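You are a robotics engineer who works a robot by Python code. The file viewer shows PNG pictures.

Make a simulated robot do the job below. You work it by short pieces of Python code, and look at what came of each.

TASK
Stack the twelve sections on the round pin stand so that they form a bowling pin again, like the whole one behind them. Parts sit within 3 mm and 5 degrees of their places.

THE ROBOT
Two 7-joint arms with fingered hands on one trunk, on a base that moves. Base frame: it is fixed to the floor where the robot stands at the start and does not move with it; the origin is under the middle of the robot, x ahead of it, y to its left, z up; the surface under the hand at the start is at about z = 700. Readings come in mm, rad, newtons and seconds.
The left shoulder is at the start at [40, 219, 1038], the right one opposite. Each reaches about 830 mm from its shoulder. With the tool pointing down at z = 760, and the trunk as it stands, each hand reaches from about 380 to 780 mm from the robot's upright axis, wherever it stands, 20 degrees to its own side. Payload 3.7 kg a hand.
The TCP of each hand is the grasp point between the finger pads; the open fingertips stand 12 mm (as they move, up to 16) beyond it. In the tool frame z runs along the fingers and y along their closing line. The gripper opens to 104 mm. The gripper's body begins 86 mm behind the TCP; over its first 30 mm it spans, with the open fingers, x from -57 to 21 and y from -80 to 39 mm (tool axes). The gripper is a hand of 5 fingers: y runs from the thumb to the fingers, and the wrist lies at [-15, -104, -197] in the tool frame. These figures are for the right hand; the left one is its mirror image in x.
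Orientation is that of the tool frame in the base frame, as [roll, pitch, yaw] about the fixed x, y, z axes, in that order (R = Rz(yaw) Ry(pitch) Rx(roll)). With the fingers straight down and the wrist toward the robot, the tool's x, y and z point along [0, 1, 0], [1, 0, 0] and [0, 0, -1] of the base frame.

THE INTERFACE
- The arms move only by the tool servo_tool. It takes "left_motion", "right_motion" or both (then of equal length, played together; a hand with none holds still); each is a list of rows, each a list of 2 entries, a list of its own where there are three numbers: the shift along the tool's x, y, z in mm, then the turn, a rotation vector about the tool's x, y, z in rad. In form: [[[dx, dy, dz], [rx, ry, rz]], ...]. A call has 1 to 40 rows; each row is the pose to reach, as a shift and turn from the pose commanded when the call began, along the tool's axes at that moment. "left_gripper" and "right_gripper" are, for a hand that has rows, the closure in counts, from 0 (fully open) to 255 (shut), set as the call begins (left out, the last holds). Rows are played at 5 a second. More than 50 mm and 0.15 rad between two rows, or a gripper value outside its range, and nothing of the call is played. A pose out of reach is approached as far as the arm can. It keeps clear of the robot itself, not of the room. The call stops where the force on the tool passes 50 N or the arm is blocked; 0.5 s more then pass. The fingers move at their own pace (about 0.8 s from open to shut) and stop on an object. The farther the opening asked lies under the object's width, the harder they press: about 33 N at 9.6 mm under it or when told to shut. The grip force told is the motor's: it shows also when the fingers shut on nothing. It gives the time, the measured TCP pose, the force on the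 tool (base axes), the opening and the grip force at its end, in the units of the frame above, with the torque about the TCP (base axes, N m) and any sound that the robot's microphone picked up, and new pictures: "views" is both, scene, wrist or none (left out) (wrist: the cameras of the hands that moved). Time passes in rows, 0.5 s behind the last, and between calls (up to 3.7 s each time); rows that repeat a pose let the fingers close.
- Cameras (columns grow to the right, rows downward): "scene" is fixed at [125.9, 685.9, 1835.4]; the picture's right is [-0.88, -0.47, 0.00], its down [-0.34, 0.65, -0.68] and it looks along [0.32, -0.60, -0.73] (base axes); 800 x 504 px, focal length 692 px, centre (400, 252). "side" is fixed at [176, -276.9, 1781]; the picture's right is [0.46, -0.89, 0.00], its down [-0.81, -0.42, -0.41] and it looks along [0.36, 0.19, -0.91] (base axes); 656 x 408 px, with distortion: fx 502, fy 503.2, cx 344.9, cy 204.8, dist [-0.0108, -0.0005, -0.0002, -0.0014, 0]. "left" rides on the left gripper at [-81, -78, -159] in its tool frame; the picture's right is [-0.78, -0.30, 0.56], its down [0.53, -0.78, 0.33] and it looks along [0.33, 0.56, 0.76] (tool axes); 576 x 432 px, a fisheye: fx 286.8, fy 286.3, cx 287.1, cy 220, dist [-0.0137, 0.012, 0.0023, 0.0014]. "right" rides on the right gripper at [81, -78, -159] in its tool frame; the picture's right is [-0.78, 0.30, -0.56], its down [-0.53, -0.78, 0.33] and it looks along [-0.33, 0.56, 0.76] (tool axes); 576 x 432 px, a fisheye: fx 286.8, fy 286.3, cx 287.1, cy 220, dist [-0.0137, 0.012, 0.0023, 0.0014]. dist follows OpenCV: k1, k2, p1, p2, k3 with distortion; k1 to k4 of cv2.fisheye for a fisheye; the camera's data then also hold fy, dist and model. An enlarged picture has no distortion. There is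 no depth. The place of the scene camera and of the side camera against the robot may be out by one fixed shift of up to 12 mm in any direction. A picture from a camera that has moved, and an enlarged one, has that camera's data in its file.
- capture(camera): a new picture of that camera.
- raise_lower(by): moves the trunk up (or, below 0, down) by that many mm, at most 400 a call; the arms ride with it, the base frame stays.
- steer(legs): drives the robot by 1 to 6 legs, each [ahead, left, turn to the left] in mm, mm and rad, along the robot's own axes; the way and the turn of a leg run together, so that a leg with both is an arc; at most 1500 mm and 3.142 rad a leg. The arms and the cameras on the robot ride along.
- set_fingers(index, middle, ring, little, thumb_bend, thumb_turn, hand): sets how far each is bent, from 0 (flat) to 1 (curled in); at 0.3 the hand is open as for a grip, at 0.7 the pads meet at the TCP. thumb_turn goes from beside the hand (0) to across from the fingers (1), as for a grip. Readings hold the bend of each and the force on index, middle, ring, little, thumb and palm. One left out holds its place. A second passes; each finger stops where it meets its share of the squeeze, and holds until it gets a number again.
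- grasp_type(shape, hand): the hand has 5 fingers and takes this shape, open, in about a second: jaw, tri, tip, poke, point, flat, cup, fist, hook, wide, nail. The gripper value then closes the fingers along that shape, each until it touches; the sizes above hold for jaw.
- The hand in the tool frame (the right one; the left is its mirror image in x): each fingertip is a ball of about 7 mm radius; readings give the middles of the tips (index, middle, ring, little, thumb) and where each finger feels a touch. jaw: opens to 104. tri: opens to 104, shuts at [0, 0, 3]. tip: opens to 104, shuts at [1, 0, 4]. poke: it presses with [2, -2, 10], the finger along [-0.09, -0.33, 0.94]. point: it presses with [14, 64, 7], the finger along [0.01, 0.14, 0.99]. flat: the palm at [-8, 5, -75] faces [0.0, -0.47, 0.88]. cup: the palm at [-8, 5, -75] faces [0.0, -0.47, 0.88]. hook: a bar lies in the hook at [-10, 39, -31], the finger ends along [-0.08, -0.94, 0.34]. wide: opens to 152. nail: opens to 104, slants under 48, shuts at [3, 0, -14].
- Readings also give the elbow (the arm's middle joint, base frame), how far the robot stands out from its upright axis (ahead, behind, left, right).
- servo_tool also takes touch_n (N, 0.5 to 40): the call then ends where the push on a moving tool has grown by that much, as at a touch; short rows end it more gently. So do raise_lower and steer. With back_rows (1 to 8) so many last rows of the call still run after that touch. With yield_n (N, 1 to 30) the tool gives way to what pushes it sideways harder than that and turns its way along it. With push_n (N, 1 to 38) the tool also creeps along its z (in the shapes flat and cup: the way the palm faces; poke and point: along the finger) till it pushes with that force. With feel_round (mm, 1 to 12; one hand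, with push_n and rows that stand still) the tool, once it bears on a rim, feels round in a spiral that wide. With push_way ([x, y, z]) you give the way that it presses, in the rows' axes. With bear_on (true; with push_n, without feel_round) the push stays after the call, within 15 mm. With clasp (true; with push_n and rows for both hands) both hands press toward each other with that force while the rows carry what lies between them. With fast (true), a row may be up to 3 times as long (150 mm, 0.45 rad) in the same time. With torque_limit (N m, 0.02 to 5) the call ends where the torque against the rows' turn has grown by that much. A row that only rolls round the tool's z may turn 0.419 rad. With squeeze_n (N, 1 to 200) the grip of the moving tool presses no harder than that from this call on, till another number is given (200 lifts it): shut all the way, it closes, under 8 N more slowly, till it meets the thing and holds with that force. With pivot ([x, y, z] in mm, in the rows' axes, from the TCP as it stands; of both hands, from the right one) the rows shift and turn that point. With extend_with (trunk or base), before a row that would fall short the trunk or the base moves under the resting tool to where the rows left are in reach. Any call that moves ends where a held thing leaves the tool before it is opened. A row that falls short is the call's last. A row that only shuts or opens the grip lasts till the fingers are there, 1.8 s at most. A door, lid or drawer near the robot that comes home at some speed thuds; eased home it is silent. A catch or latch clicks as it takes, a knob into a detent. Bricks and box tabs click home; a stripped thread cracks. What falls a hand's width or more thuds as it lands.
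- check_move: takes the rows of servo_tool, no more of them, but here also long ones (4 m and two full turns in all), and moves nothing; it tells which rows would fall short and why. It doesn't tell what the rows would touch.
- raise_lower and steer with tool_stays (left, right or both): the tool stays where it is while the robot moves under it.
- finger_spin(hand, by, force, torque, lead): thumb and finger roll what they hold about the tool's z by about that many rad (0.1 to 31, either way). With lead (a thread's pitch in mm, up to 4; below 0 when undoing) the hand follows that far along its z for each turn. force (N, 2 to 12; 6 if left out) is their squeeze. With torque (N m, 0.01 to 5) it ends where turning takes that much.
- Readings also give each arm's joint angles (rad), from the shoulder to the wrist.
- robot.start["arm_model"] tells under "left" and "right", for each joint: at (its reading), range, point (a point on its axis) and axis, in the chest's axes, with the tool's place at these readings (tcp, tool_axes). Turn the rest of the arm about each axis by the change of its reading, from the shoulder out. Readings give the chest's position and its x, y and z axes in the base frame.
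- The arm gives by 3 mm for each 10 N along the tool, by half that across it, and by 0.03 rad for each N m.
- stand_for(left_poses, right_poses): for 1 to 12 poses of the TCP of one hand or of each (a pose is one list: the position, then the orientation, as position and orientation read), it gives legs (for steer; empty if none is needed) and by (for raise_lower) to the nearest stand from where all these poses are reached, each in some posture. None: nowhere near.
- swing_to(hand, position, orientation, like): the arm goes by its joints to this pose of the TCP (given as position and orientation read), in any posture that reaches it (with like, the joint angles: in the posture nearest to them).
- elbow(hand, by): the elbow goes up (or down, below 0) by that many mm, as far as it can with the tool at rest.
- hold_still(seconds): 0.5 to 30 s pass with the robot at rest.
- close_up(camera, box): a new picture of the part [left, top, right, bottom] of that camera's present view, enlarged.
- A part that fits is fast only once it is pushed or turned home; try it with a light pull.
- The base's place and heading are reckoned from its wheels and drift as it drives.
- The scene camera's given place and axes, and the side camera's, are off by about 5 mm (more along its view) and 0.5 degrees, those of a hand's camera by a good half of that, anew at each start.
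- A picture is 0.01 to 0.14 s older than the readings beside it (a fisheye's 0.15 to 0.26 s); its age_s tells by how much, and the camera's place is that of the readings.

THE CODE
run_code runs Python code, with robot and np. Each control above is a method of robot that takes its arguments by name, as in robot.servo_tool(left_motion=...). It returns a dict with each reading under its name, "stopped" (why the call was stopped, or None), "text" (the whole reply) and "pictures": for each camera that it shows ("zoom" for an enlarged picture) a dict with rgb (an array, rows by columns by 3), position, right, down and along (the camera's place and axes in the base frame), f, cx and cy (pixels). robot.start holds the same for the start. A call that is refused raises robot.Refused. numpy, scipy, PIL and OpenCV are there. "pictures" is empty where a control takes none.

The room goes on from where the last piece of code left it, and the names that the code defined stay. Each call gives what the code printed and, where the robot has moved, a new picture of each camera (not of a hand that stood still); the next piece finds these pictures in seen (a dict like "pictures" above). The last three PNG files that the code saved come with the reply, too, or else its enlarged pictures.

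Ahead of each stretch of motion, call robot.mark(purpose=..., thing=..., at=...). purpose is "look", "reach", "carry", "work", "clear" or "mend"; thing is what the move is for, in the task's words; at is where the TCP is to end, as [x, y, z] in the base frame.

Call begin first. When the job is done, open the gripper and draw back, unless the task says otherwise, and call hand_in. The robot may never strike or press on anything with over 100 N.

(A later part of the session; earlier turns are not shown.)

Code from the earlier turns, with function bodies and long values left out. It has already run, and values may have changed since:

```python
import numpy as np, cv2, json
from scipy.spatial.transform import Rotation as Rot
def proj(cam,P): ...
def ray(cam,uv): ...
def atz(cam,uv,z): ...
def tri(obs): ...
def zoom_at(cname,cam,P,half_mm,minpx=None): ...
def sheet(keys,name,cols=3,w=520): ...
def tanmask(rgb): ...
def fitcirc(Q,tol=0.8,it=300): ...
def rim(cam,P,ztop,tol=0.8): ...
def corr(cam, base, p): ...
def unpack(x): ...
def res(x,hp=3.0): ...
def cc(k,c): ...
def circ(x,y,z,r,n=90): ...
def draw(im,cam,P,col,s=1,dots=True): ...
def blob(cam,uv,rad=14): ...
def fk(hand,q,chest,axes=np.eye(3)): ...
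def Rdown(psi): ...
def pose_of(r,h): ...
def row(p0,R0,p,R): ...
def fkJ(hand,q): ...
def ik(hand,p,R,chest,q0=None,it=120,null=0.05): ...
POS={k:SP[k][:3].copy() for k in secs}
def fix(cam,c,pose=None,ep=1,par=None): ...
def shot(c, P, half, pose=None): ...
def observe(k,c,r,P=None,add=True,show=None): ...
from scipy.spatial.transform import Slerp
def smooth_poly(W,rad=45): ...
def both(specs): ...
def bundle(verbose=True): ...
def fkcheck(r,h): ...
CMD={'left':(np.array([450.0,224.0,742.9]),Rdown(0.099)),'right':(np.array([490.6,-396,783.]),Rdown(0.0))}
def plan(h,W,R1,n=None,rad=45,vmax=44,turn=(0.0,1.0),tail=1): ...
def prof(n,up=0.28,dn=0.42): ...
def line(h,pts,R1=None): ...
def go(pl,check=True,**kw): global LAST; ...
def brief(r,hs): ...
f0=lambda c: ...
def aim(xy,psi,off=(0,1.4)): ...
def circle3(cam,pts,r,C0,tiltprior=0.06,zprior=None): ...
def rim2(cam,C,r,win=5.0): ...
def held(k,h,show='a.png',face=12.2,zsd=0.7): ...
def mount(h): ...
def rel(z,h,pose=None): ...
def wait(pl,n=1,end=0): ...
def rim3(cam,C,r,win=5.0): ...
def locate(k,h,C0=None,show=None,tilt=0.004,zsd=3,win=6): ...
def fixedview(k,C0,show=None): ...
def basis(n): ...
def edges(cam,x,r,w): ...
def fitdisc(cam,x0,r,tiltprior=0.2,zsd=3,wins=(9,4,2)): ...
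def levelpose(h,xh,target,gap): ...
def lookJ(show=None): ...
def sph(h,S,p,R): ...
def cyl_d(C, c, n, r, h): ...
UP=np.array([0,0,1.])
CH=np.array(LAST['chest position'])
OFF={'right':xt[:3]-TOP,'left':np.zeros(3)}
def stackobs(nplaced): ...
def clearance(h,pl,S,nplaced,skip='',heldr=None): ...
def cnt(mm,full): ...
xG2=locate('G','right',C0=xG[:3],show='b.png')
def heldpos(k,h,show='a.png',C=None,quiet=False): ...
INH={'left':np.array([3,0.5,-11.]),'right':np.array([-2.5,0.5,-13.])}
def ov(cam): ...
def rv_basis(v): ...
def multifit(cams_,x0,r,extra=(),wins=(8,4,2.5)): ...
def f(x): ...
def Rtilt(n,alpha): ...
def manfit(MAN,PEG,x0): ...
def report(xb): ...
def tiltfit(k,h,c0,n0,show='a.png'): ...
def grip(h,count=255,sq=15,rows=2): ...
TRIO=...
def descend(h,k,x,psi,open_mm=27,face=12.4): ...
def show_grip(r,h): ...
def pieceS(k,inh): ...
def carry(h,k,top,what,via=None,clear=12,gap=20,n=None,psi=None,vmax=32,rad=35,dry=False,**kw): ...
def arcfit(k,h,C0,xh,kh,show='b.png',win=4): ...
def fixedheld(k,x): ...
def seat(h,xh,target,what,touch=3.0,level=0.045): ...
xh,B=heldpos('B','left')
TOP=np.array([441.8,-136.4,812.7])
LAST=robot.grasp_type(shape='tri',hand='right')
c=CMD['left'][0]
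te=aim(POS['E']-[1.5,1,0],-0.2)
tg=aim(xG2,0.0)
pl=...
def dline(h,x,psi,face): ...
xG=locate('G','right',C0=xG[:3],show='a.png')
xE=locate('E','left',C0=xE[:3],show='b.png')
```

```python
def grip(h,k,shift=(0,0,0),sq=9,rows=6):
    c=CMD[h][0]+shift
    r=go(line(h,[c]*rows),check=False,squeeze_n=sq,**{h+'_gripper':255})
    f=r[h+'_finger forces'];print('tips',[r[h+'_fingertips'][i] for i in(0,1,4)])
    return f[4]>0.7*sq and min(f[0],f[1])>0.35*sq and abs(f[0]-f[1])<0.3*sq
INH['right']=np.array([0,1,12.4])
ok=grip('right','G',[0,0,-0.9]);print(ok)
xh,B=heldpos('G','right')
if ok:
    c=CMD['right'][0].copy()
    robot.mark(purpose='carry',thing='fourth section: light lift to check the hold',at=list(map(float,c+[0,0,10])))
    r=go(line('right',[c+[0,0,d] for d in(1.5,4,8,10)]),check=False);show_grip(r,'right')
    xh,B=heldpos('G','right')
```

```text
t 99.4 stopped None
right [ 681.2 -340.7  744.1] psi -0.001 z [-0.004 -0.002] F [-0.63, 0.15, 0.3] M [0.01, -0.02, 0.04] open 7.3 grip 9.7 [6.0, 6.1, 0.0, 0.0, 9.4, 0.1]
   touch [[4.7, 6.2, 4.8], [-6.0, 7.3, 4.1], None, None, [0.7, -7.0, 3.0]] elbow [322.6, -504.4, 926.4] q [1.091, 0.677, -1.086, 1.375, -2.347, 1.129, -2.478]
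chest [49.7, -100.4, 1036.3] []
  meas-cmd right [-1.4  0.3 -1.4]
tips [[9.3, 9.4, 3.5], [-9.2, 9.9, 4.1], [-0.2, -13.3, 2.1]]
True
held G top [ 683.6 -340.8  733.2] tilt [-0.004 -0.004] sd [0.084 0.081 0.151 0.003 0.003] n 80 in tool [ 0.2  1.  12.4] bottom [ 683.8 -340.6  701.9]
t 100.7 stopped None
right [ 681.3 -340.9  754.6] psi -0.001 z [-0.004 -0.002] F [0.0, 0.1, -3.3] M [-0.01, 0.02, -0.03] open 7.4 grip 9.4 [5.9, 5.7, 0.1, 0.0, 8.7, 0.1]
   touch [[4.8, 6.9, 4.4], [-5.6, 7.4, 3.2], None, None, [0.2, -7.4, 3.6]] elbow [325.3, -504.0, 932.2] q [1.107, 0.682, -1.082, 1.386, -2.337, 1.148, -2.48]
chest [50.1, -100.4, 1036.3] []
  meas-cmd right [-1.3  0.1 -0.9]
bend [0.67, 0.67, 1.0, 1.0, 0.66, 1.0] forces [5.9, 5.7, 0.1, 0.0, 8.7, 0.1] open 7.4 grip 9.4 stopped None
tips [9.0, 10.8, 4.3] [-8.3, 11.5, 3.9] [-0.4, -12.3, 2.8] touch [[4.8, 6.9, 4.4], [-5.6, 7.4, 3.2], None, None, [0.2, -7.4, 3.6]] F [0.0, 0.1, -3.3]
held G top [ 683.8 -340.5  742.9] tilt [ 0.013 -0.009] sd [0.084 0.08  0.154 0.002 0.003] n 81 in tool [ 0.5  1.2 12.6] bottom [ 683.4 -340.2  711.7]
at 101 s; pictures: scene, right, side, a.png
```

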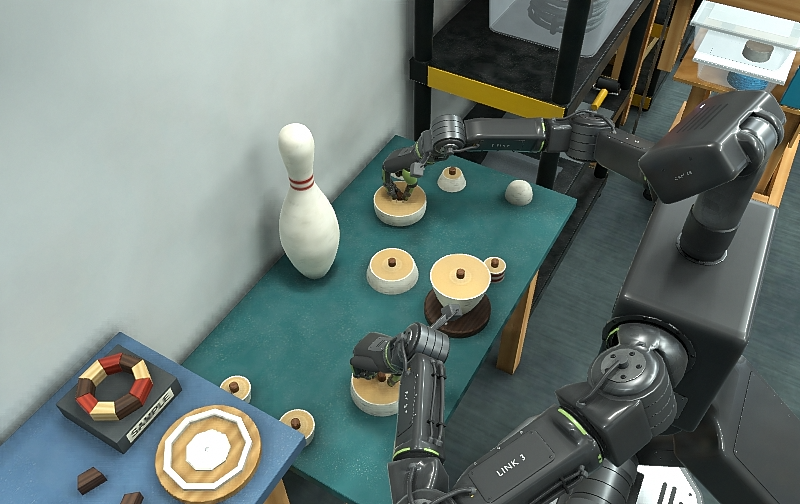

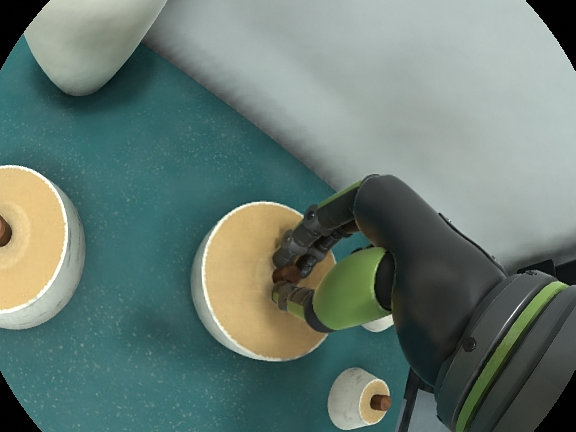

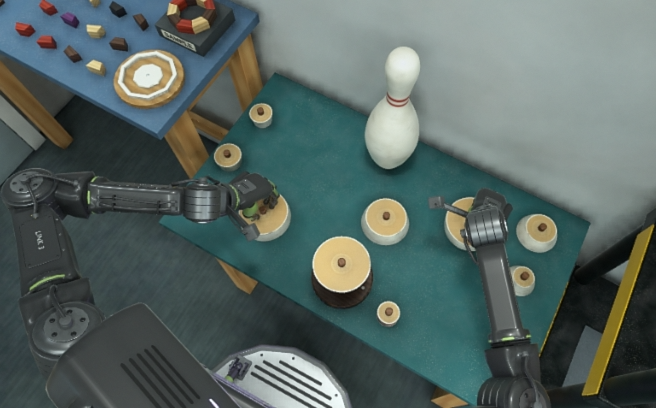

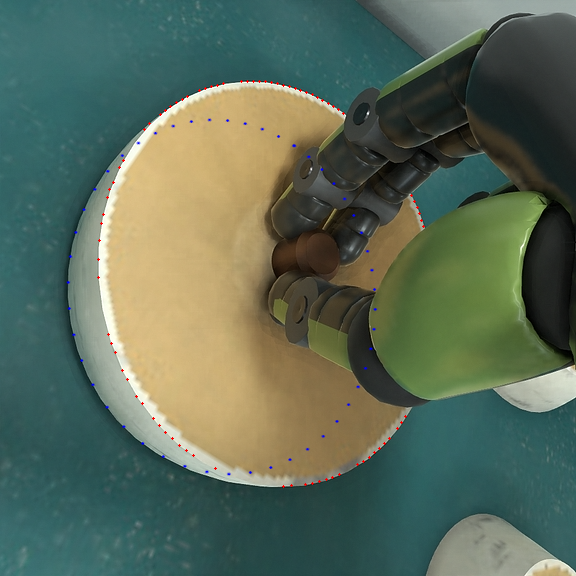

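```python
TOP=np.array([441.3,-136.6,812.5]);OFF['right']=np.array([1.6,0.7,1.2]);OFF['left']=np.array([-1.6,-0.7,-0.7])
def diag(f=0.5,up=40,clear=13):
    return lambda c,t:[c+[0,0,up],np.r_[c[:2]+f*(t[:2]-c[:2]),t[2]+clear],t+[0,0,clear]]
TR=TOP+OFF['right']
pl=carry('right','G',TR,'',via=diag(0.45),dry=True)
r=carry('right','G',TR,'fourth section onto the stack',via=diag(0.45));show_grip(r,'right')
xh,B=heldpos('G','right')
xt=arcfit('B','right',TR,xh,'G')
P=fixedheld('G',xh-np.r_[OFF['right'],0,0])
```

```text
right 18 rows; clearance {'stack': (7, 17), 'H': (52, 0), 'F': (65, 4), 'I': (66, 0), 'L': (107, 17)}
right 18 rows; clearance {'stack': (7, 17), 'H': (52, 0), 'F': (65, 4), 'I': (66, 0), 'L': (107, 17)}
t 105.5 stopped None
right [ 440.9 -137.5  877.2] psi 0.449 z [-0.007 -0.003] F [-0.1, 0.5, -2.8] M [0.01, 0.0, 0.01] open 7.2 grip 9.0 [5.1, 6.1, 0.0, 0.0, 8.2, 0.0]
   touch [[5.0, 6.8, 4.3], [-6.2, 7.2, 4.4], None, None, [0.0, -7.5, 2.8]] elbow [360.6, -464.7, 959.3] q [1.251, 0.539, -1.093, 2.272, -2.187, 1.698, -2.091]
chest [49.9, -99.6, 1039.3] []
  meas-cmd right [-1.1 -0.6 -0.4]
bend [0.68, 0.67, 1.0, 1.0, 0.67, 1.0] forces [5.1, 6.1, 0.0, 0.0, 8.2, 0.0] open 7.2 grip 9.0 stopped None
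tips [9.0, 10.8, 4.3] [-8.3, 11.5, 3.9] [-0.6, -11.8, 2.8] touch [[5.0, 6.8, 4.3], [-6.2, 7.2, 4.4], None, None, [0.0, -7.5, 2.8]] F [-0.1, 0.5, -2.8]
held G top [ 443.  -135.9  864.8] tilt [ 0.017 -0.005] sd [0.11  0.075 0.171 0.003 0.003] n 66 in tool [ 0.4  1.2 12.8] bottom [ 442.5 -135.8  833.5]
arc B [ 441.8 -135.7] at z 813.7 n 43 60
side G [ 443.  -137.3] at z 863.6 dia err 0.1 n 30
scene G [ 444.  -137.9] at z 863.6 dia err 1.0 n 61
both [ 443.3 -137.3  864.1]
at 105 s; pictures: scene, right, side, a.png, b.png
```

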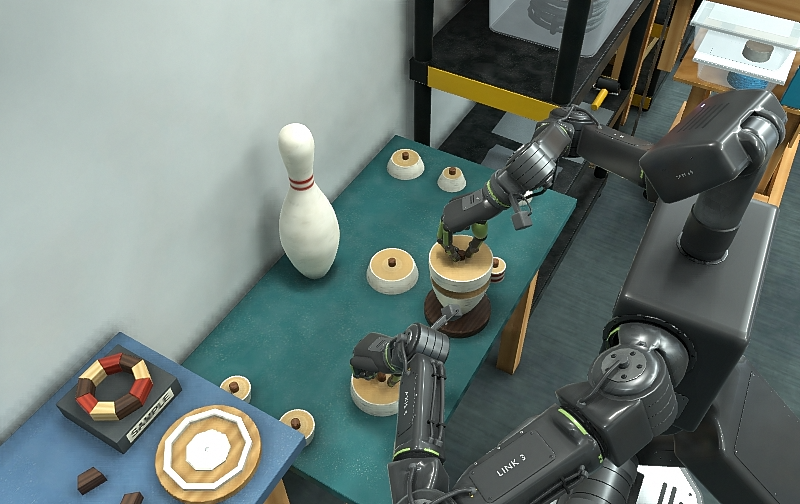

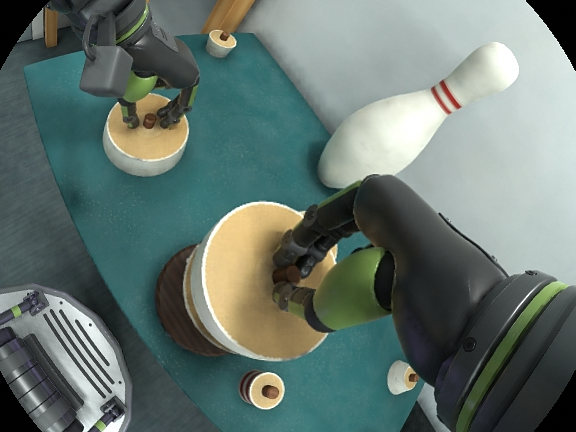

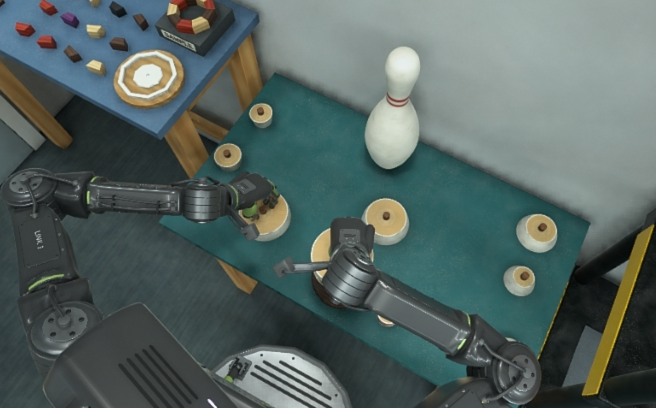

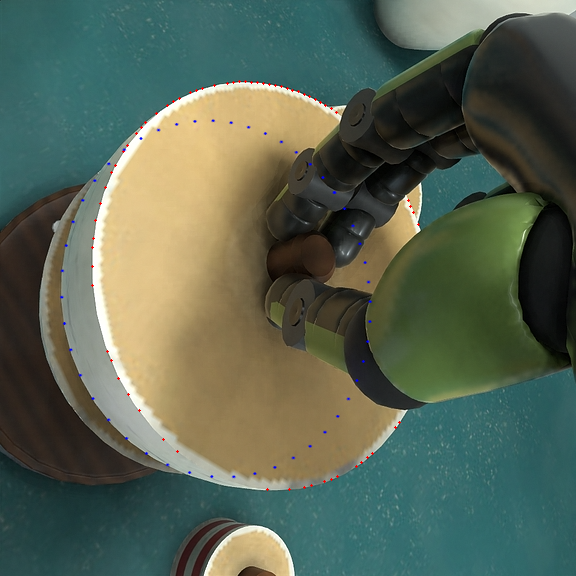

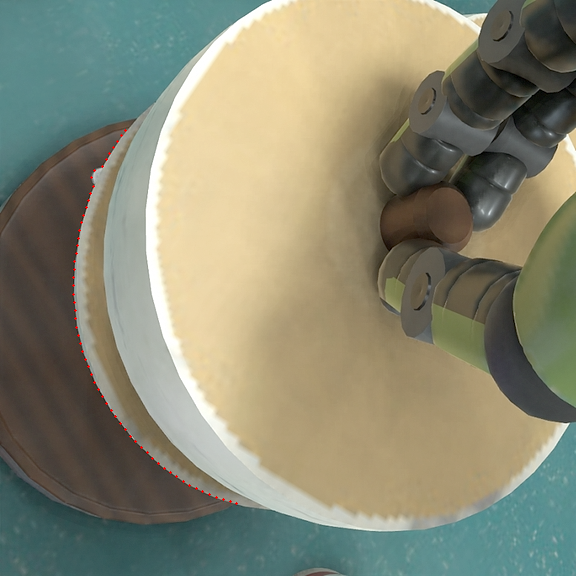

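```python
def seat(h,xh,target,what,touch=3.0,level=0.045):
    p,R=CMD[h];n=basis(xh[3:])[2];B=xh[:3]-31.3*n
    if np.arccos(n[2])>level:p1,R1,B=levelpose(h,xh,target,0)
    else:p1,R1=np.array(target[:3])+(p-B),R
    g0=B[2]-target[2];print('gap',round(g0,1),'shift of hole',(np.array(target[:2])-B[:2]).round(1))
    sl=Slerp([0,1],Rot.from_matrix([R,R1]));P=[];Rs=[]
    big=np.linalg.norm(p1[:2]-p[:2])>2.5 or np.linalg.norm(Rot.from_matrix(R.T@R1).as_rotvec())>0.03
    for u,g in ([(0.4,g0-0.7),(0.85,g0-1.7),(1,g0-3)] if big else [(0.8,g0-1.3),(1,g0-3.3)]):
        P.append(np.r_[p[:2]+u*(p1[:2]-p[:2]),p[2]+u*(p1[2]+g0-p[2])-(g0-g)]);Rs.append(sl(u).as_matrix())
    while g>-4.5:
        g-=(2.2 if g>11 else 3.0 if g>4.5 else 1.3);P.append(p1+[0,0,g]);Rs.append(R1)
    pl={h:dict(rows=[row(p,R,a,b) for a,b in zip(P,Rs)],P=np.array(P),R=Rs)}
    robot.mark(purpose='carry',thing=what,at=list(map(float,p1)))
    z0=pose_of(LAST,h)[0][2];r=go(pl,touch_n=touch);d=z0-pose_of(r,h)[0][2]
    print('came down',round(d,1),'of',round(g0,1));return abs(d-g0)<3.5 and r['stopped'] is not None and 'left the tool' not in r['stopped']
ok=seat('right',xh,[441.7,-135.5,813.6],'fourth section onto the peg of the third',touch=3.5)
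xh,B=heldpos('G','right');P=fixedheld('G',np.array([441.5,-136.6,843.5,0,0]))
for ps in(1.1,1.3,1.5):
    q,e,m,pts=ik('right',np.array([608,-163,745.]),Rdown(ps),CH,q0=LAST['right_joint angles']);print(ps,round(e),m.round(2),pts[3].round(0),pts[5].round(0))
    clearance('right',dict(P=[np.array([608,-163,745.])],R=[Rdown(ps)]),TRIO,5,skip='F')
if ok:
    c=CMD['right'][0]
    pl=wait({'right':plan('right',[[c[0],c[1],890],[590,-285,885]],Rdown(1.0),rad=30,turn=(0.12,1))})
    clearance('right',pl['right'],TRIO,4)
    pl.update(line('left',[CMD['left'][0]+[0.2,0.5,0.3]]*len(pl['right']['rows'])))
    robot.mark(purpose='clear',thing='fourth section (right hand lets go; left hand grips the fifth)',at=[590,-285,885])
    r=go(pl,right_gripper=cnt(34,104),left_gripper=255,squeeze_n=9);show_grip(r,'left')
    INH['left']=np.array([0,1,12.6]);xh,B=heldpos('E','left');P=fixedheld('G',np.array([441.5,-136.6,843.5,0,0]))
```

```text
gap 19.9 shift of hole [-0.8  0.3]
t 108.6 stopped stopped in row 13 (right hand): the force on the tool changed by as much as was asked; the commanded pose now lies on the row's line, as far along as the tool got
right [ 439.2 -136.2  856.8] psi 0.450 z [-0.003  0.002] F [0.2, 0.0, -1.4] M [-0.02, -0.04, 0.02] open 7.3 grip 8.9 [6.4, 6.1, 0.0, 0.0, 8.8, 0.0]
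   touch [[4.7, 7.5, 3.6], [-5.3, 6.9, 5.3], None, None, [-0.1, -7.0, 2.3]] elbow [352.8, -470.5, 950.6] q [1.21, 0.553, -1.133, 2.286, -2.251, 1.665, -2.084]
chest [49.9, -99.6, 1039.3] []
  meas-cmd right [-2.1  0.4  0. ]
came down 20.4 of 19.9
held G top [ 442.  -135.8  844.2] tilt [-0.001 -0.001] sd [0.098 0.07  0.16  0.003 0.003] n 83 in tool [ 0.4  1.  12.6] bottom [ 442.1 -135.8  812.9]
side G [ 442.2 -136.3] at z 843.5 dia err 0.2 n 29
scene G [ 442.3 -137.2] at z 843.5 dia err 0.1 n 105
both [ 441.9 -136.4  844.4]
1.1 19 [1.66 0.93 1.11 1.16 1.29 1.12 0.  ] [ 365. -462.  968.] [ 578. -262.  944.]
right 1 rows; clearance {'stack': (9, 0), 'pin': (43, 0), 'L': (151, 0), 'wall': (202, 0), 'I': (225, 0)}
1.3 32 [1.77 0.84 1.36 1.16 1.3  0.9  0.  ] [ 368. -435.  939.] [ 607. -265.  947.]
right 1 rows; clearance {'stack': (24, 0), 'pin': (49, 0), 'L': (157, 0), 'wall': (201, 0), 'I': (219, 0)}
1.5 44 [1.78 0.71 1.49 0.93 1.32 0.72 0.  ] [ 379. -399.  934.] [ 639. -262.  948.]
right 1 rows; clearance {'stack': (44, 0), 'pin': (46, 0), 'L': (160, 0), 'wall': (192, 0), 'I': (218, 0)}
right 9 rows; clearance {'stack': (0, 0), 'pin': (133, 8), 'F': (139, 0), 'L': (141, 0), 'E': (184, 0)}
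right hand would fall short: row 7, 8, 9 (row 7: joint 7 at its end (1 is at the shoulder); short by 33.0 mm and 0.105 rad; another posture of the arm reaches the last pose; with extend_with the robot looks for a place from which the rows are in reach)
left fingertips at the last pose, as now bent (base frame): [[506.0, 78.0, 741.0], [510.0, 96.0, 740.0], [487.0, 117.0, 799.0], [488.0, 128.0, 805.0], [468.0, 95.0, 741.0]]
right fingertips at the last pose, as now bent (base frame): [[586.0, -272.0, 881.0], [602.0, -281.0, 881.0], [608.0, -301.0, 951.0], [617.0, -310.0, 955.0], [582.0, -295.0, 882.0]]
Traceback (most recent call last):
  File "code74", line 28, in <module>
    r=go(pl,right_gripper=cnt(34,104),left_gripper=255,squeeze_n=9);show_grip(r,'left')
  File "code20", line 24, in go
    if 'every row is in reach' not in c['text']: print(c['text']);raise RuntimeError('reach')
                                                                  ^^^^^^^^^^^^^^^^^^^^^^^^^^^
RuntimeError: reach
at 109 s; pictures: scene, right, side, a.png
```

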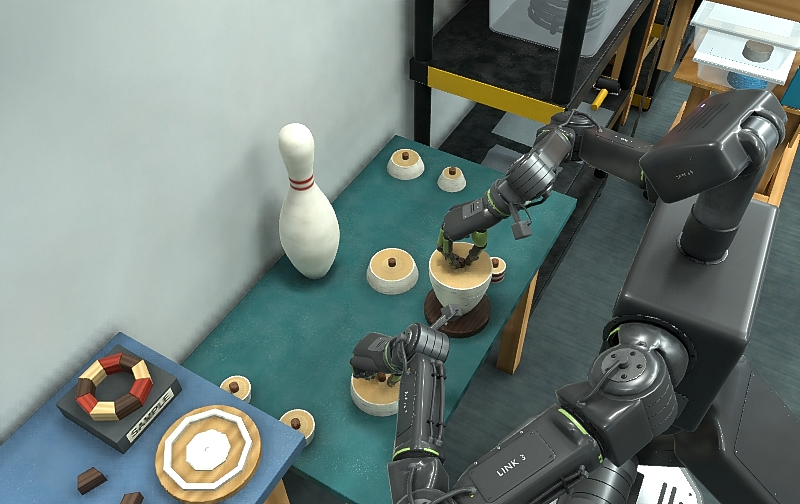

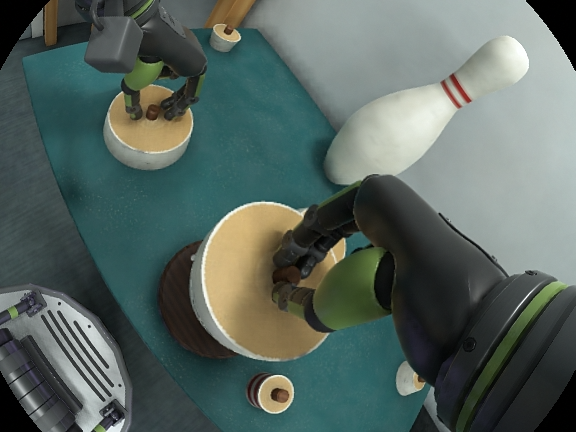

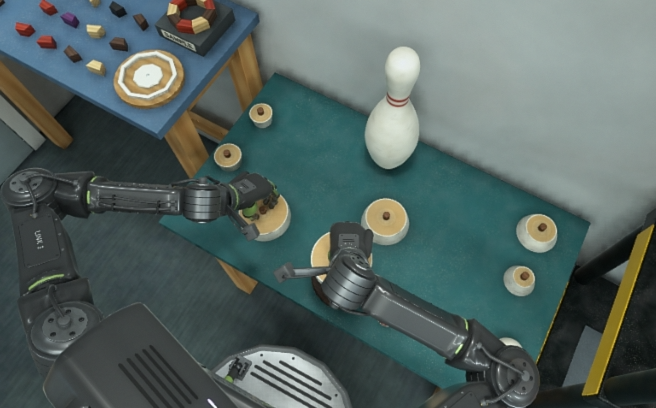

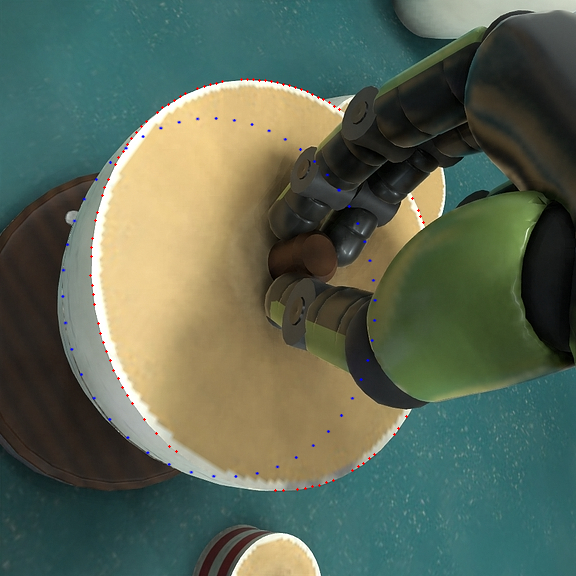

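```python
def armclear(h,p,R,n,q0=None,ch=None):
    ch=CH if ch is None else ch
    q,e,m,pts=ik(h,np.array(p,float),R,ch,q0=LAST[h+'_joint angles'] if q0 is None else q0)
    C=np.vstack([pts[3]+(pts[5]-pts[3])*t for t in np.linspace(0,0.85,10)]);r_=np.r_[70,60,np.full(8,48)]
    ds=min((cyl_d(C,c_,UP,rr,hh)-r_).min() for c_,rr,hh in stackobs(n))
    out=[(nm,round((np.linalg.norm(np.maximum(np.maximum(lo-C,C-hi),0),axis=1)-r_).min())) for nm,lo,hi in(('blue',[488,300,820],[875,900,915]),('rack',[400,-1200,0],[830,-641,1800]))]
    print('  ik err',round(e),'margin',m.min().round(2),'j',m.argmin()+1,'elbow',pts[3].round(0),'arm-stack',round(ds),out)
for ps in(-0.1,0.1,0.3,0.5):
    print(ps);P=np.array([608,-163,745.]);clearance('right',dict(P=[P],R=[Rdown(ps)]),TRIO,4,skip='F');armclear('right',P,Rdown(ps),4)
```

```text
-0.1
right 1 rows; clearance {'stack': (26, 0), 'pin': (48, 0), 'L': (152, 0), 'E': (177, 0), 'wall': (196, 0)}
  ik err 0 margin 0.56 j 5 elbow [ 388. -426. 1020.] arm-stack 64 [('blue', 460), ('rack', 145)]
0.1
right 1 rows; clearance {'stack': (32, 0), 'pin': (43, 0), 'L': (147, 0), 'E': (184, 0), 'wall': (195, 0)}
  ik err 0 margin 0.55 j 5 elbow [ 380. -446. 1006.] arm-stack 67 [('blue', 480), ('rack', 126)]
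0.3
right 1 rows; clearance {'stack': (33, 0), 'pin': (40, 0), 'L': (144, 0), 'E': (194, 0), 'wall': (195, 0)}
  ik err 0 margin 0.6 j 5 elbow [ 371. -460.  995.] arm-stack 73 [('blue', 499), ('rack', 113)]
0.5
right 1 rows; clearance {'stack': (32, 0), 'pin': (39, 0), 'L': (142, 0), 'wall': (196, 0), 'E': (203, 0)}
  ik err 0 margin 0.63 j 7 elbow [ 368. -468. 1003.] arm-stack 85 [('blue', 516), ('rack', 106)]
at 109 s; pictures: none, as the robot has not moved
```

```python
c=CMD['right'][0];tf=aim(POS['F']+[1.5,0.3,0],0.3)
pl=wait({'right':plan('right',[[c[0],c[1],886],[tf[0],tf[1],880],[tf[0],tf[1],761]],Rdown(0.3),rad=42,turn=(0.12,0.9),vmax=38)})
clearance('right',dict(P=pl['right']['P'][3:],R=pl['right']['R'][3:]),TRIO,4,skip='F')
pl.update(line('left',[CMD['left'][0]+[0.2,0.5,0.3]]*len(pl['right']['rows'])))
robot.mark(purpose='reach',thing='sixth section (right hand lets go of the fourth; left hand grips the fifth)',at=[tf[0],tf[1],761])
r=go(pl,right_gripper=cnt(34,104),left_gripper=255,squeeze_n=9);show_grip(r,'left')
INH['left']=np.array([0,1,12.6]);xh,B=heldpos('E','left');P=fixedheld('G',np.array([441.5,-136.6,843.5,0,0]))
xF=locate('F','right',show='b.png')
```

```text
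right 10 rows; clearance {'stack': (17, 0), 'pin': (41, 5), 'L': (148, 9), 'wall': (196, 9), 'E': (206, 0)}
t 112.3 stopped None
right [ 606.5 -164.8  760.2] psi 0.304 z [-0.002  0.001] F [-0.8, -0.7, -0.4] M [-0.04, 0.03, -0.03] open 33.6 grip 0.1 [0.0, 0.1, 0.0, 0.0, 0.1, 0.0]
   touch None elbow [349.1, -455.7, 918.9] q [1.119, 0.501, -1.208, 1.66, -2.403, 1.255, -2.349]
left [488.5  91.1 744.8] psi -0.199 z [-0.002  0.001] F [-0.5, 0.8, -0.4] M [0.02, 0.03, 0.02] open 8.3 grip 6.2 [3.2, 4.6, 0.0, 0.0, 5.8, 0.0]
   touch [[-5.1, 7.3, 3.1], [5.5, 6.0, 3.9], None, None, [1.0, -6.9, 3.5]] elbow [246.6, 383.3, 964.6] q [1.119, 1.04, -1.407, 2.194, 0.695, -1.164, 1.072]
chest [50.4, -99.5, 1039.8] []
  meas-cmd right [-0.4 -1.4 -0.8]
  meas-cmd left [0.7 0.7 1.8]
bend [0.68, 0.68, 1.0, 1.0, 0.66, 1.0] forces [3.2, 4.6, 0.0, 0.0, 5.8, 0.0] open 8.3 grip 6.2 stopped None
tips [-7.5, 9.8, 4.0] [8.5, 9.6, 4.6] [-0.1, -12.4, 3.4] touch [[-5.1, 7.3, 3.1], [5.5, 6.0, 3.9], None, None, [1.0, -6.9, 3.5]] F [-0.5, 0.8, -0.4]
held E top [488.4  89.6 729.9] tilt [-0.002  0.003] sd [0.087 0.069 0.159 0.003 0.003] n 89 in tool [-0.7  0.8 13.1] bottom [488.5  89.5 698.6]
side G [ 442.2 -136.3] at z 843.5 dia err 0.2 n 89
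scene G [ 442.3 -137.2] at z 843.5 dia err 0.2 n 113
both [ 442.  -136.4  844.4]
F right at [ 606.3 -162.1  729.8] tilt [-0.001  0.   ] sd [0.12 0.06 0.23] | flat [ 604.7 -161.2] -1.4 n 73 | in tool [ 1.4 -0.2 31.2] | camdata-cmd [-0.6 -3.2  0.3]
at 112 s; pictures: scene, right, left, side, a.png, b.png
```

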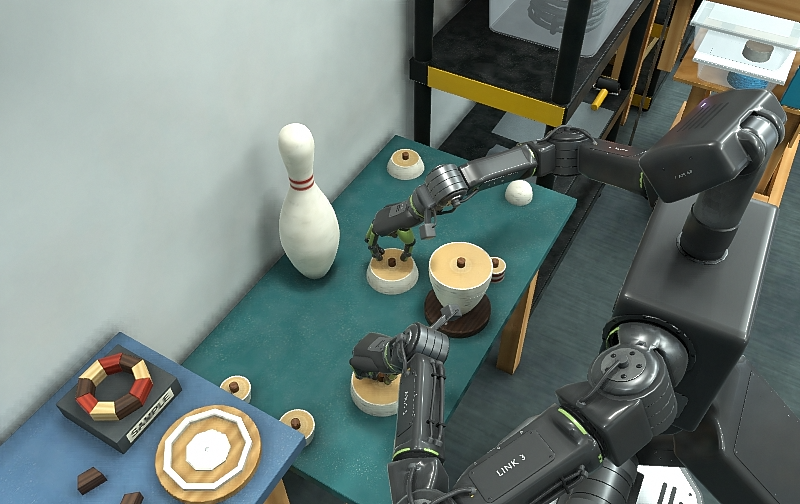

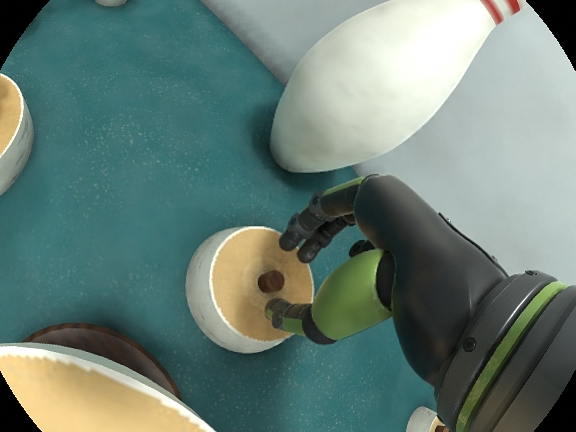

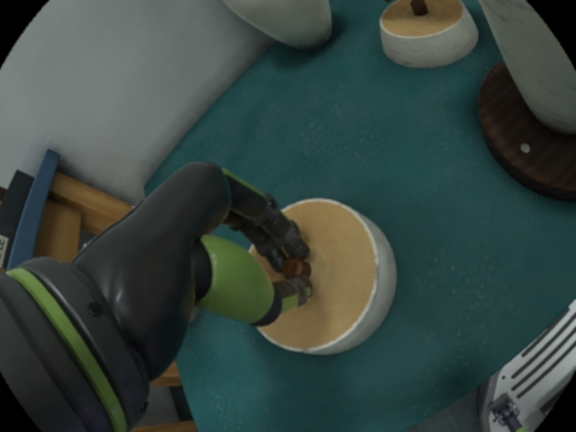

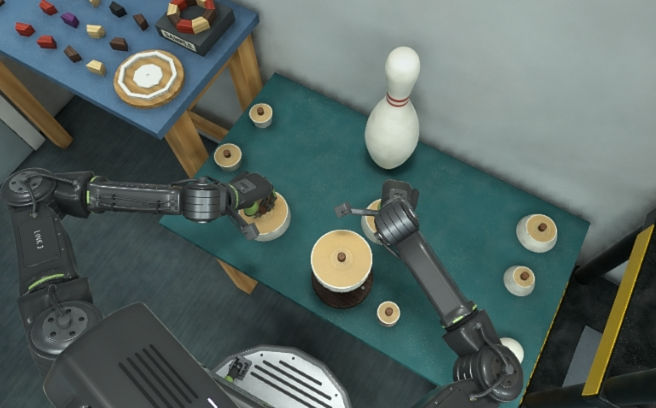

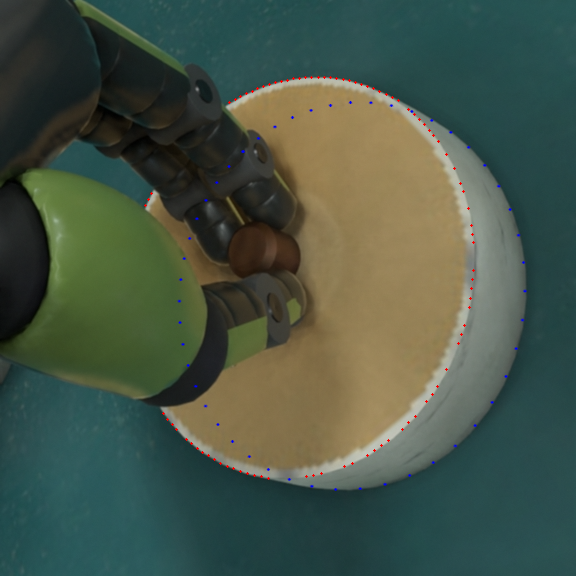

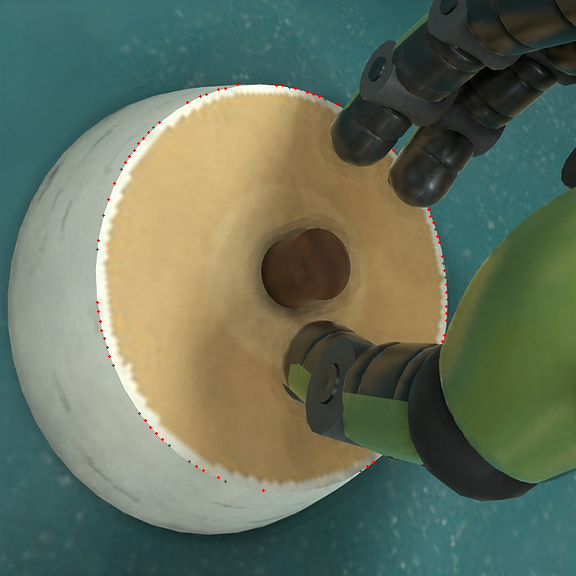

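```python
robot.mark(purpose='reach',thing='sixth section, by its peg',at=[606,-162,743])
r=go(dline('right',xF,0.3,13.0),check=False,right_gripper=cnt(26,104));show_grip(r,'left')
xF=locate('F','right',C0=xF[:3],show='a.png')
```

```text
t 113.6 stopped None
right [ 604.1 -162.4  743.6] psi 0.304 z [-0.     0.002] F [-1.2, 0.3, 2.3] M [0.02, 0.0, -0.03] open 25.1 grip 0.0 [1.5, 0.2, 0.0, 0.0, 0.4, 0.0]
   touch [[11.3, 19.0, 11.6], None, None, None, [3.7, -19.1, 12.2]] elbow [346.6, -452.6, 908.9] q [1.073, 0.494, -1.201, 1.648, -2.443, 1.232, -2.353]
chest [49.9, -100.2, 1040.3] []
  meas-cmd right [-1.5 -0.1  0.8]
bend [0.68, 0.68, 1.0, 1.0, 0.66, 1.0] forces [3.1, 4.8, 0.0, 0.0, 5.8, 0.0] open 8.3 grip 6.1 stopped None
tips [-7.5, 9.8, 4.0] [8.5, 9.6, 4.6] [-0.1, -12.4, 3.4] touch [[-5.0, 7.7, 5.0], [4.7, 6.4, 4.5], None, None, [-0.4, -7.4, 3.1]] F [-0.3, -0.2, -0.6]
F right at [ 606.9 -162.   731.3] tilt [0.001 0.001] sd [0.13 0.06 0.21] | flat [ 607.8 -162.5] 0.8 n 50 | in tool [-0.   1.3 11.5] | camdata-cmd [ 0.  -3.8  1.6]
at 114 s; pictures: scene, right, side, a.png
```

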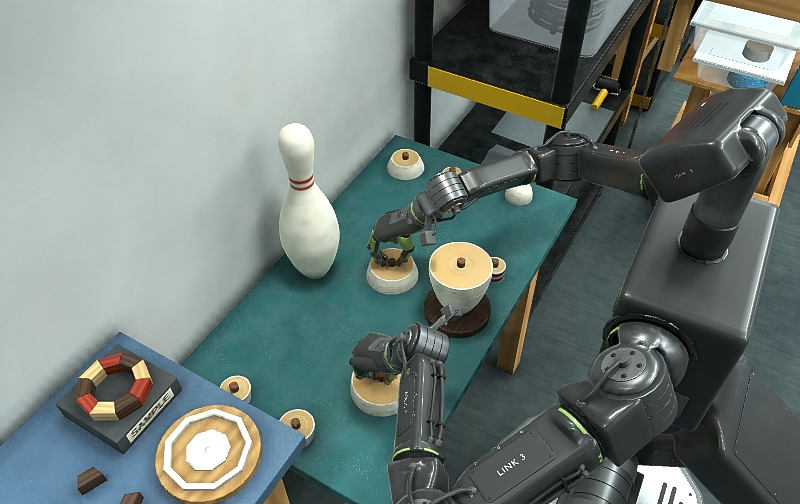

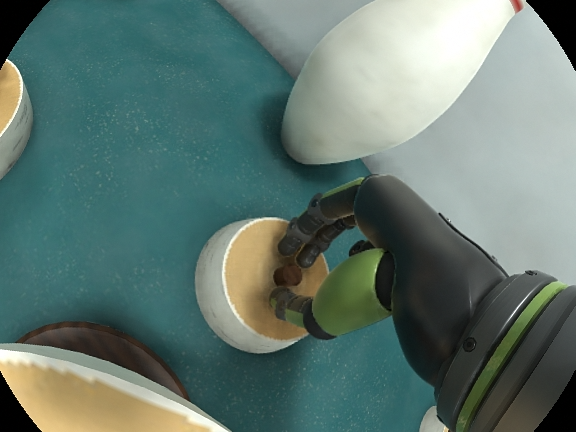

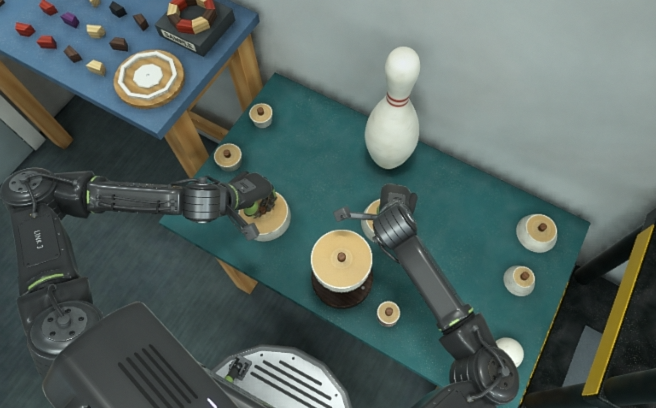

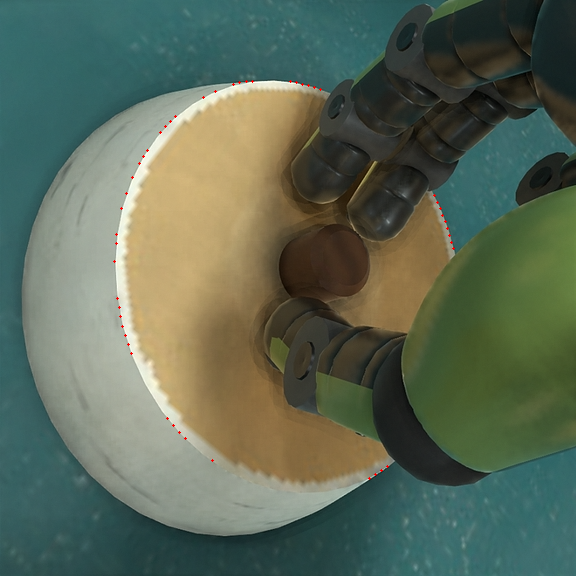

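```python
pl={**line('right',[CMD['right'][0]+[0,0,0.7]]*6),**line('left',[CMD['left'][0]+[0,0,-0.4]]*6)}
r=go(pl,check=False,squeeze_n=9.5,left_gripper=255,right_gripper=255)
INH['right']=np.array([0,1,12.4]);xh,B=heldpos('F','right');xh,B=heldpos('E','left',show='b.png')
def even(r,h,lo=5.0):
    f=r[h+'_finger forces'];return f[4]>lo and min(f[0],f[1])>0.3*f[4] and abs(f[0]-f[1])<0.35*f[4]
if even(r,'left') and even(r,'right'):
    robot.mark(purpose='carry',thing='fifth and sixth sections: light lift to check the holds',at=list(map(float,CMD['left'][0]+[0,0,10])))
    r=go({**line('right',[CMD['right'][0]+[0,0,d] for d in(1.5,4,8,10)]),**line('left',[CMD['left'][0]+[0,0,d] for d in(1.5,4,8,10)])},check=False)
    xh,B=heldpos('F','right');xh,B=heldpos('E','left',show='b.png')
```

```text
t 115.3 stopped None
right [ 604.8 -163.3  744.3] psi 0.304 z [0.    0.001] F [0.88, 0.2, 0.84] M [0.04, -0.05, -0.02] open 7.8 grip 9.8 [6.5, 4.3, 0.1, 0.0, 8.0, 0.0]
   touch [[6.0, 7.7, 6.3], [-6.6, 6.1, 3.1], None, None, [-0.3, -7.0, 3.3]] elbow [346.6, -452.6, 908.9] q [1.075, 0.494, -1.201, 1.649, -2.443, 1.234, -2.351]
left [488.5  91.1 744.7] psi -0.199 z [-0.002  0.001] F [0.05, 0.26, 0.05] M [0.01, -0.04, 0.03] open 8.8 grip 6.7 [2.3, 5.8, 0.0, 0.0, 6.2, 0.1]
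   touch [[-4.3, 7.4, 3.8], [5.6, 6.3, 5.1], None, None, [-0.2, -8.0, 2.3]] elbow [247.0, 382.1, 965.6] q [1.117, 1.04, -1.408, 2.192, 0.691, -1.162, 1.073]
chest [50.0, -100.2, 1040.3] []
  meas-cmd right [-0.8 -1.   0.8]
  meas-cmd left [0.7 0.7 2.1]
held F top [ 607.1 -161.9  731. ] tilt [0.002 0.   ] sd [0.174 0.084 0.292 0.004 0.004] n 66 in tool [-0.   1.5 12.5] bottom [ 607.1 -161.9  699.7]
held E top [488.4  89.4 729.5] tilt [-0.001  0.003] sd [0.088 0.067 0.164 0.003 0.003] n 89 in tool [-0.9  0.8 13. ] bottom [488.4  89.3 698.2]
at 115 s; pictures: scene, right, side, a.png, b.png
```

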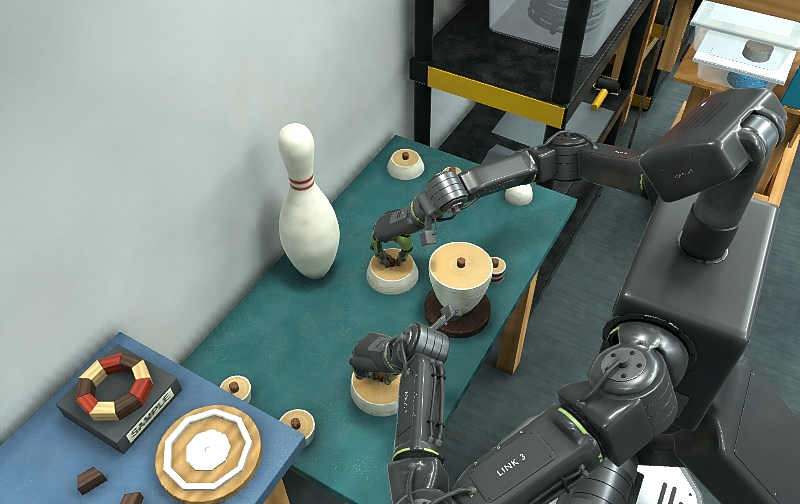

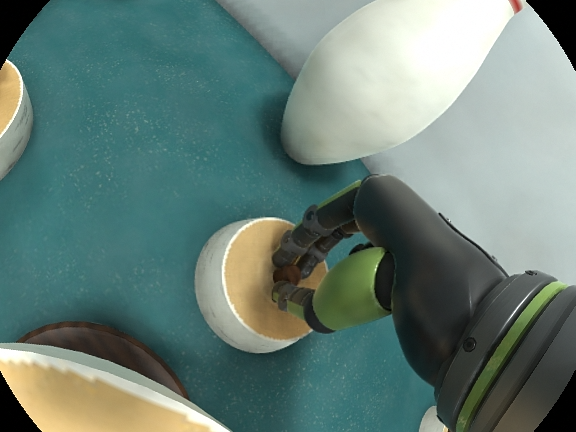

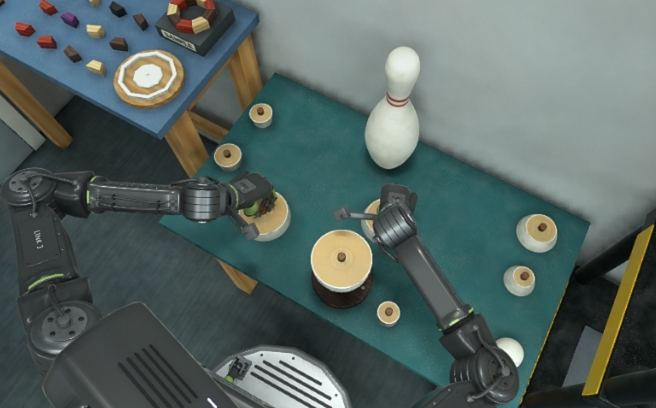

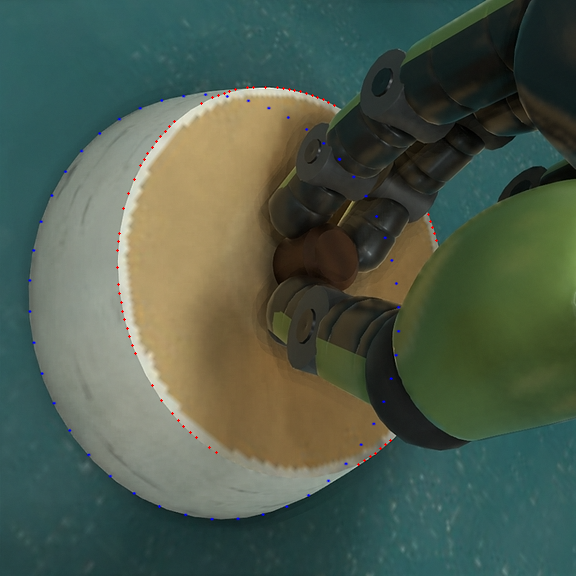

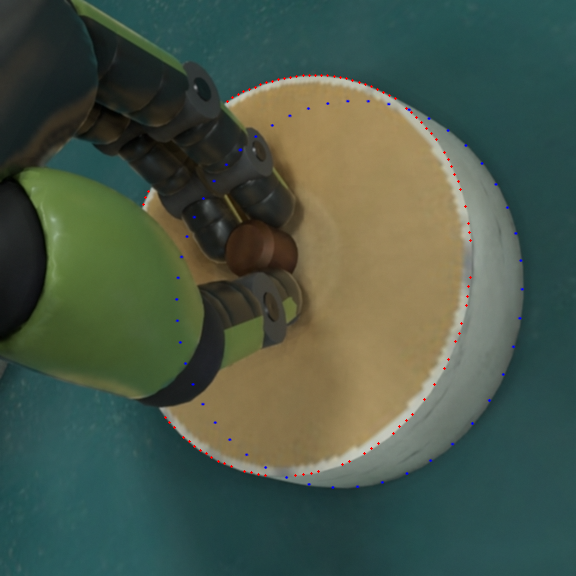

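```python
robot.mark(purpose='carry',thing='fifth and sixth sections: light lift to check the holds',at=list(map(float,CMD['left'][0]+[0,0,10])))
r=go({**line('right',[CMD['right'][0]+[0,0,d] for d in(1.5,4,8,10,10)]),**line('left',[CMD['left'][0]+[0,0,d] for d in(1.5,4,8,10,10)])},check=False)
show_grip(r,'left');show_grip(r,'right')
xh,B=heldpos('F','right');xh,B=heldpos('E','left',show='b.png')
```

```text
t 116.7 stopped None
right [ 603.9 -163.1  752.7] psi 0.304 z [0.    0.001] F [-0.7, 0.3, -2.3] M [0.01, 0.0, -0.01] open 8.6 grip 9.2 [4.9, 4.8, 0.0, 0.0, 8.1, 0.1]
   touch [[5.5, 6.2, 4.1], [-6.5, 6.4, 2.8], None, None, [-0.2, -6.2, 3.1]] elbow [347.5, -454.8, 914.5] q [1.089, 0.496, -1.196, 1.66, -2.428, 1.253, -2.351]
left [488.7  92.2 753.5] psi -0.199 z [-0.002  0.001] F [-0.4, -0.6, -2.4] M [0.03, -0.02, -0.02] open 7.5 grip 9.5 [3.3, 5.9, 0.0, 0.1, 7.7, 0.1]
   touch [[-6.5, 7.1, 4.1], [4.8, 5.9, 4.5], None, None, [-0.1, -6.9, 2.9]] elbow [249.3, 387.4, 968.0] q [1.134, 1.047, -1.395, 2.203, 0.719, -1.176, 1.063]
chest [50.4, -100.2, 1040.3] []
  meas-cmd right [-1.7 -0.8 -0.8]
  meas-cmd left [0.9 1.8 0.9]
bend [0.67, 0.69, 1.0, 1.0, 0.66, 1.0] forces [3.3, 5.9, 0.0, 0.1, 7.7, 0.1] open 7.5 grip 9.5 stopped None
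tips [-9.3, 10.2, 5.0] [8.8, 8.5, 3.9] [-0.1, -12.4, 3.4] touch [[-6.5, 7.1, 4.1], [4.8, 5.9, 4.5], None, None, [-0.1, -6.9, 2.9]] F [-0.4, -0.6, -2.4]
bend [0.68, 0.68, 1.0, 1.0, 0.66, 1.0] forces [4.9, 4.8, 0.0, 0.0, 8.1, 0.1] open 8.6 grip 9.2 stopped None
tips [9.0, 11.5, 3.5] [-9.3, 10.2, 3.8] [0.4, -11.9, 3.2] touch [[5.5, 6.2, 4.1], [-6.5, 6.4, 2.8], None, None, [-0.2, -6.2, 3.1]] F [-0.7, 0.3, -2.3]
held F top [ 606.9 -162.   741.1] tilt [ 0.013 -0.006] sd [0.174 0.086 0.289 0.004 0.004] n 65 in tool [-0.1  1.3 12.3] bottom [ 606.5 -161.8  709.8]
held E top [488.7  89.5 739.2] tilt [ 0.036 -0.021] sd [0.094 0.07  0.172 0.003 0.003] n 85 in tool [-0.7  1.  13.3] bottom [487.6  90.2 708. ]
at 117 s; pictures: scene, right, left, side, a.png, b.png
```

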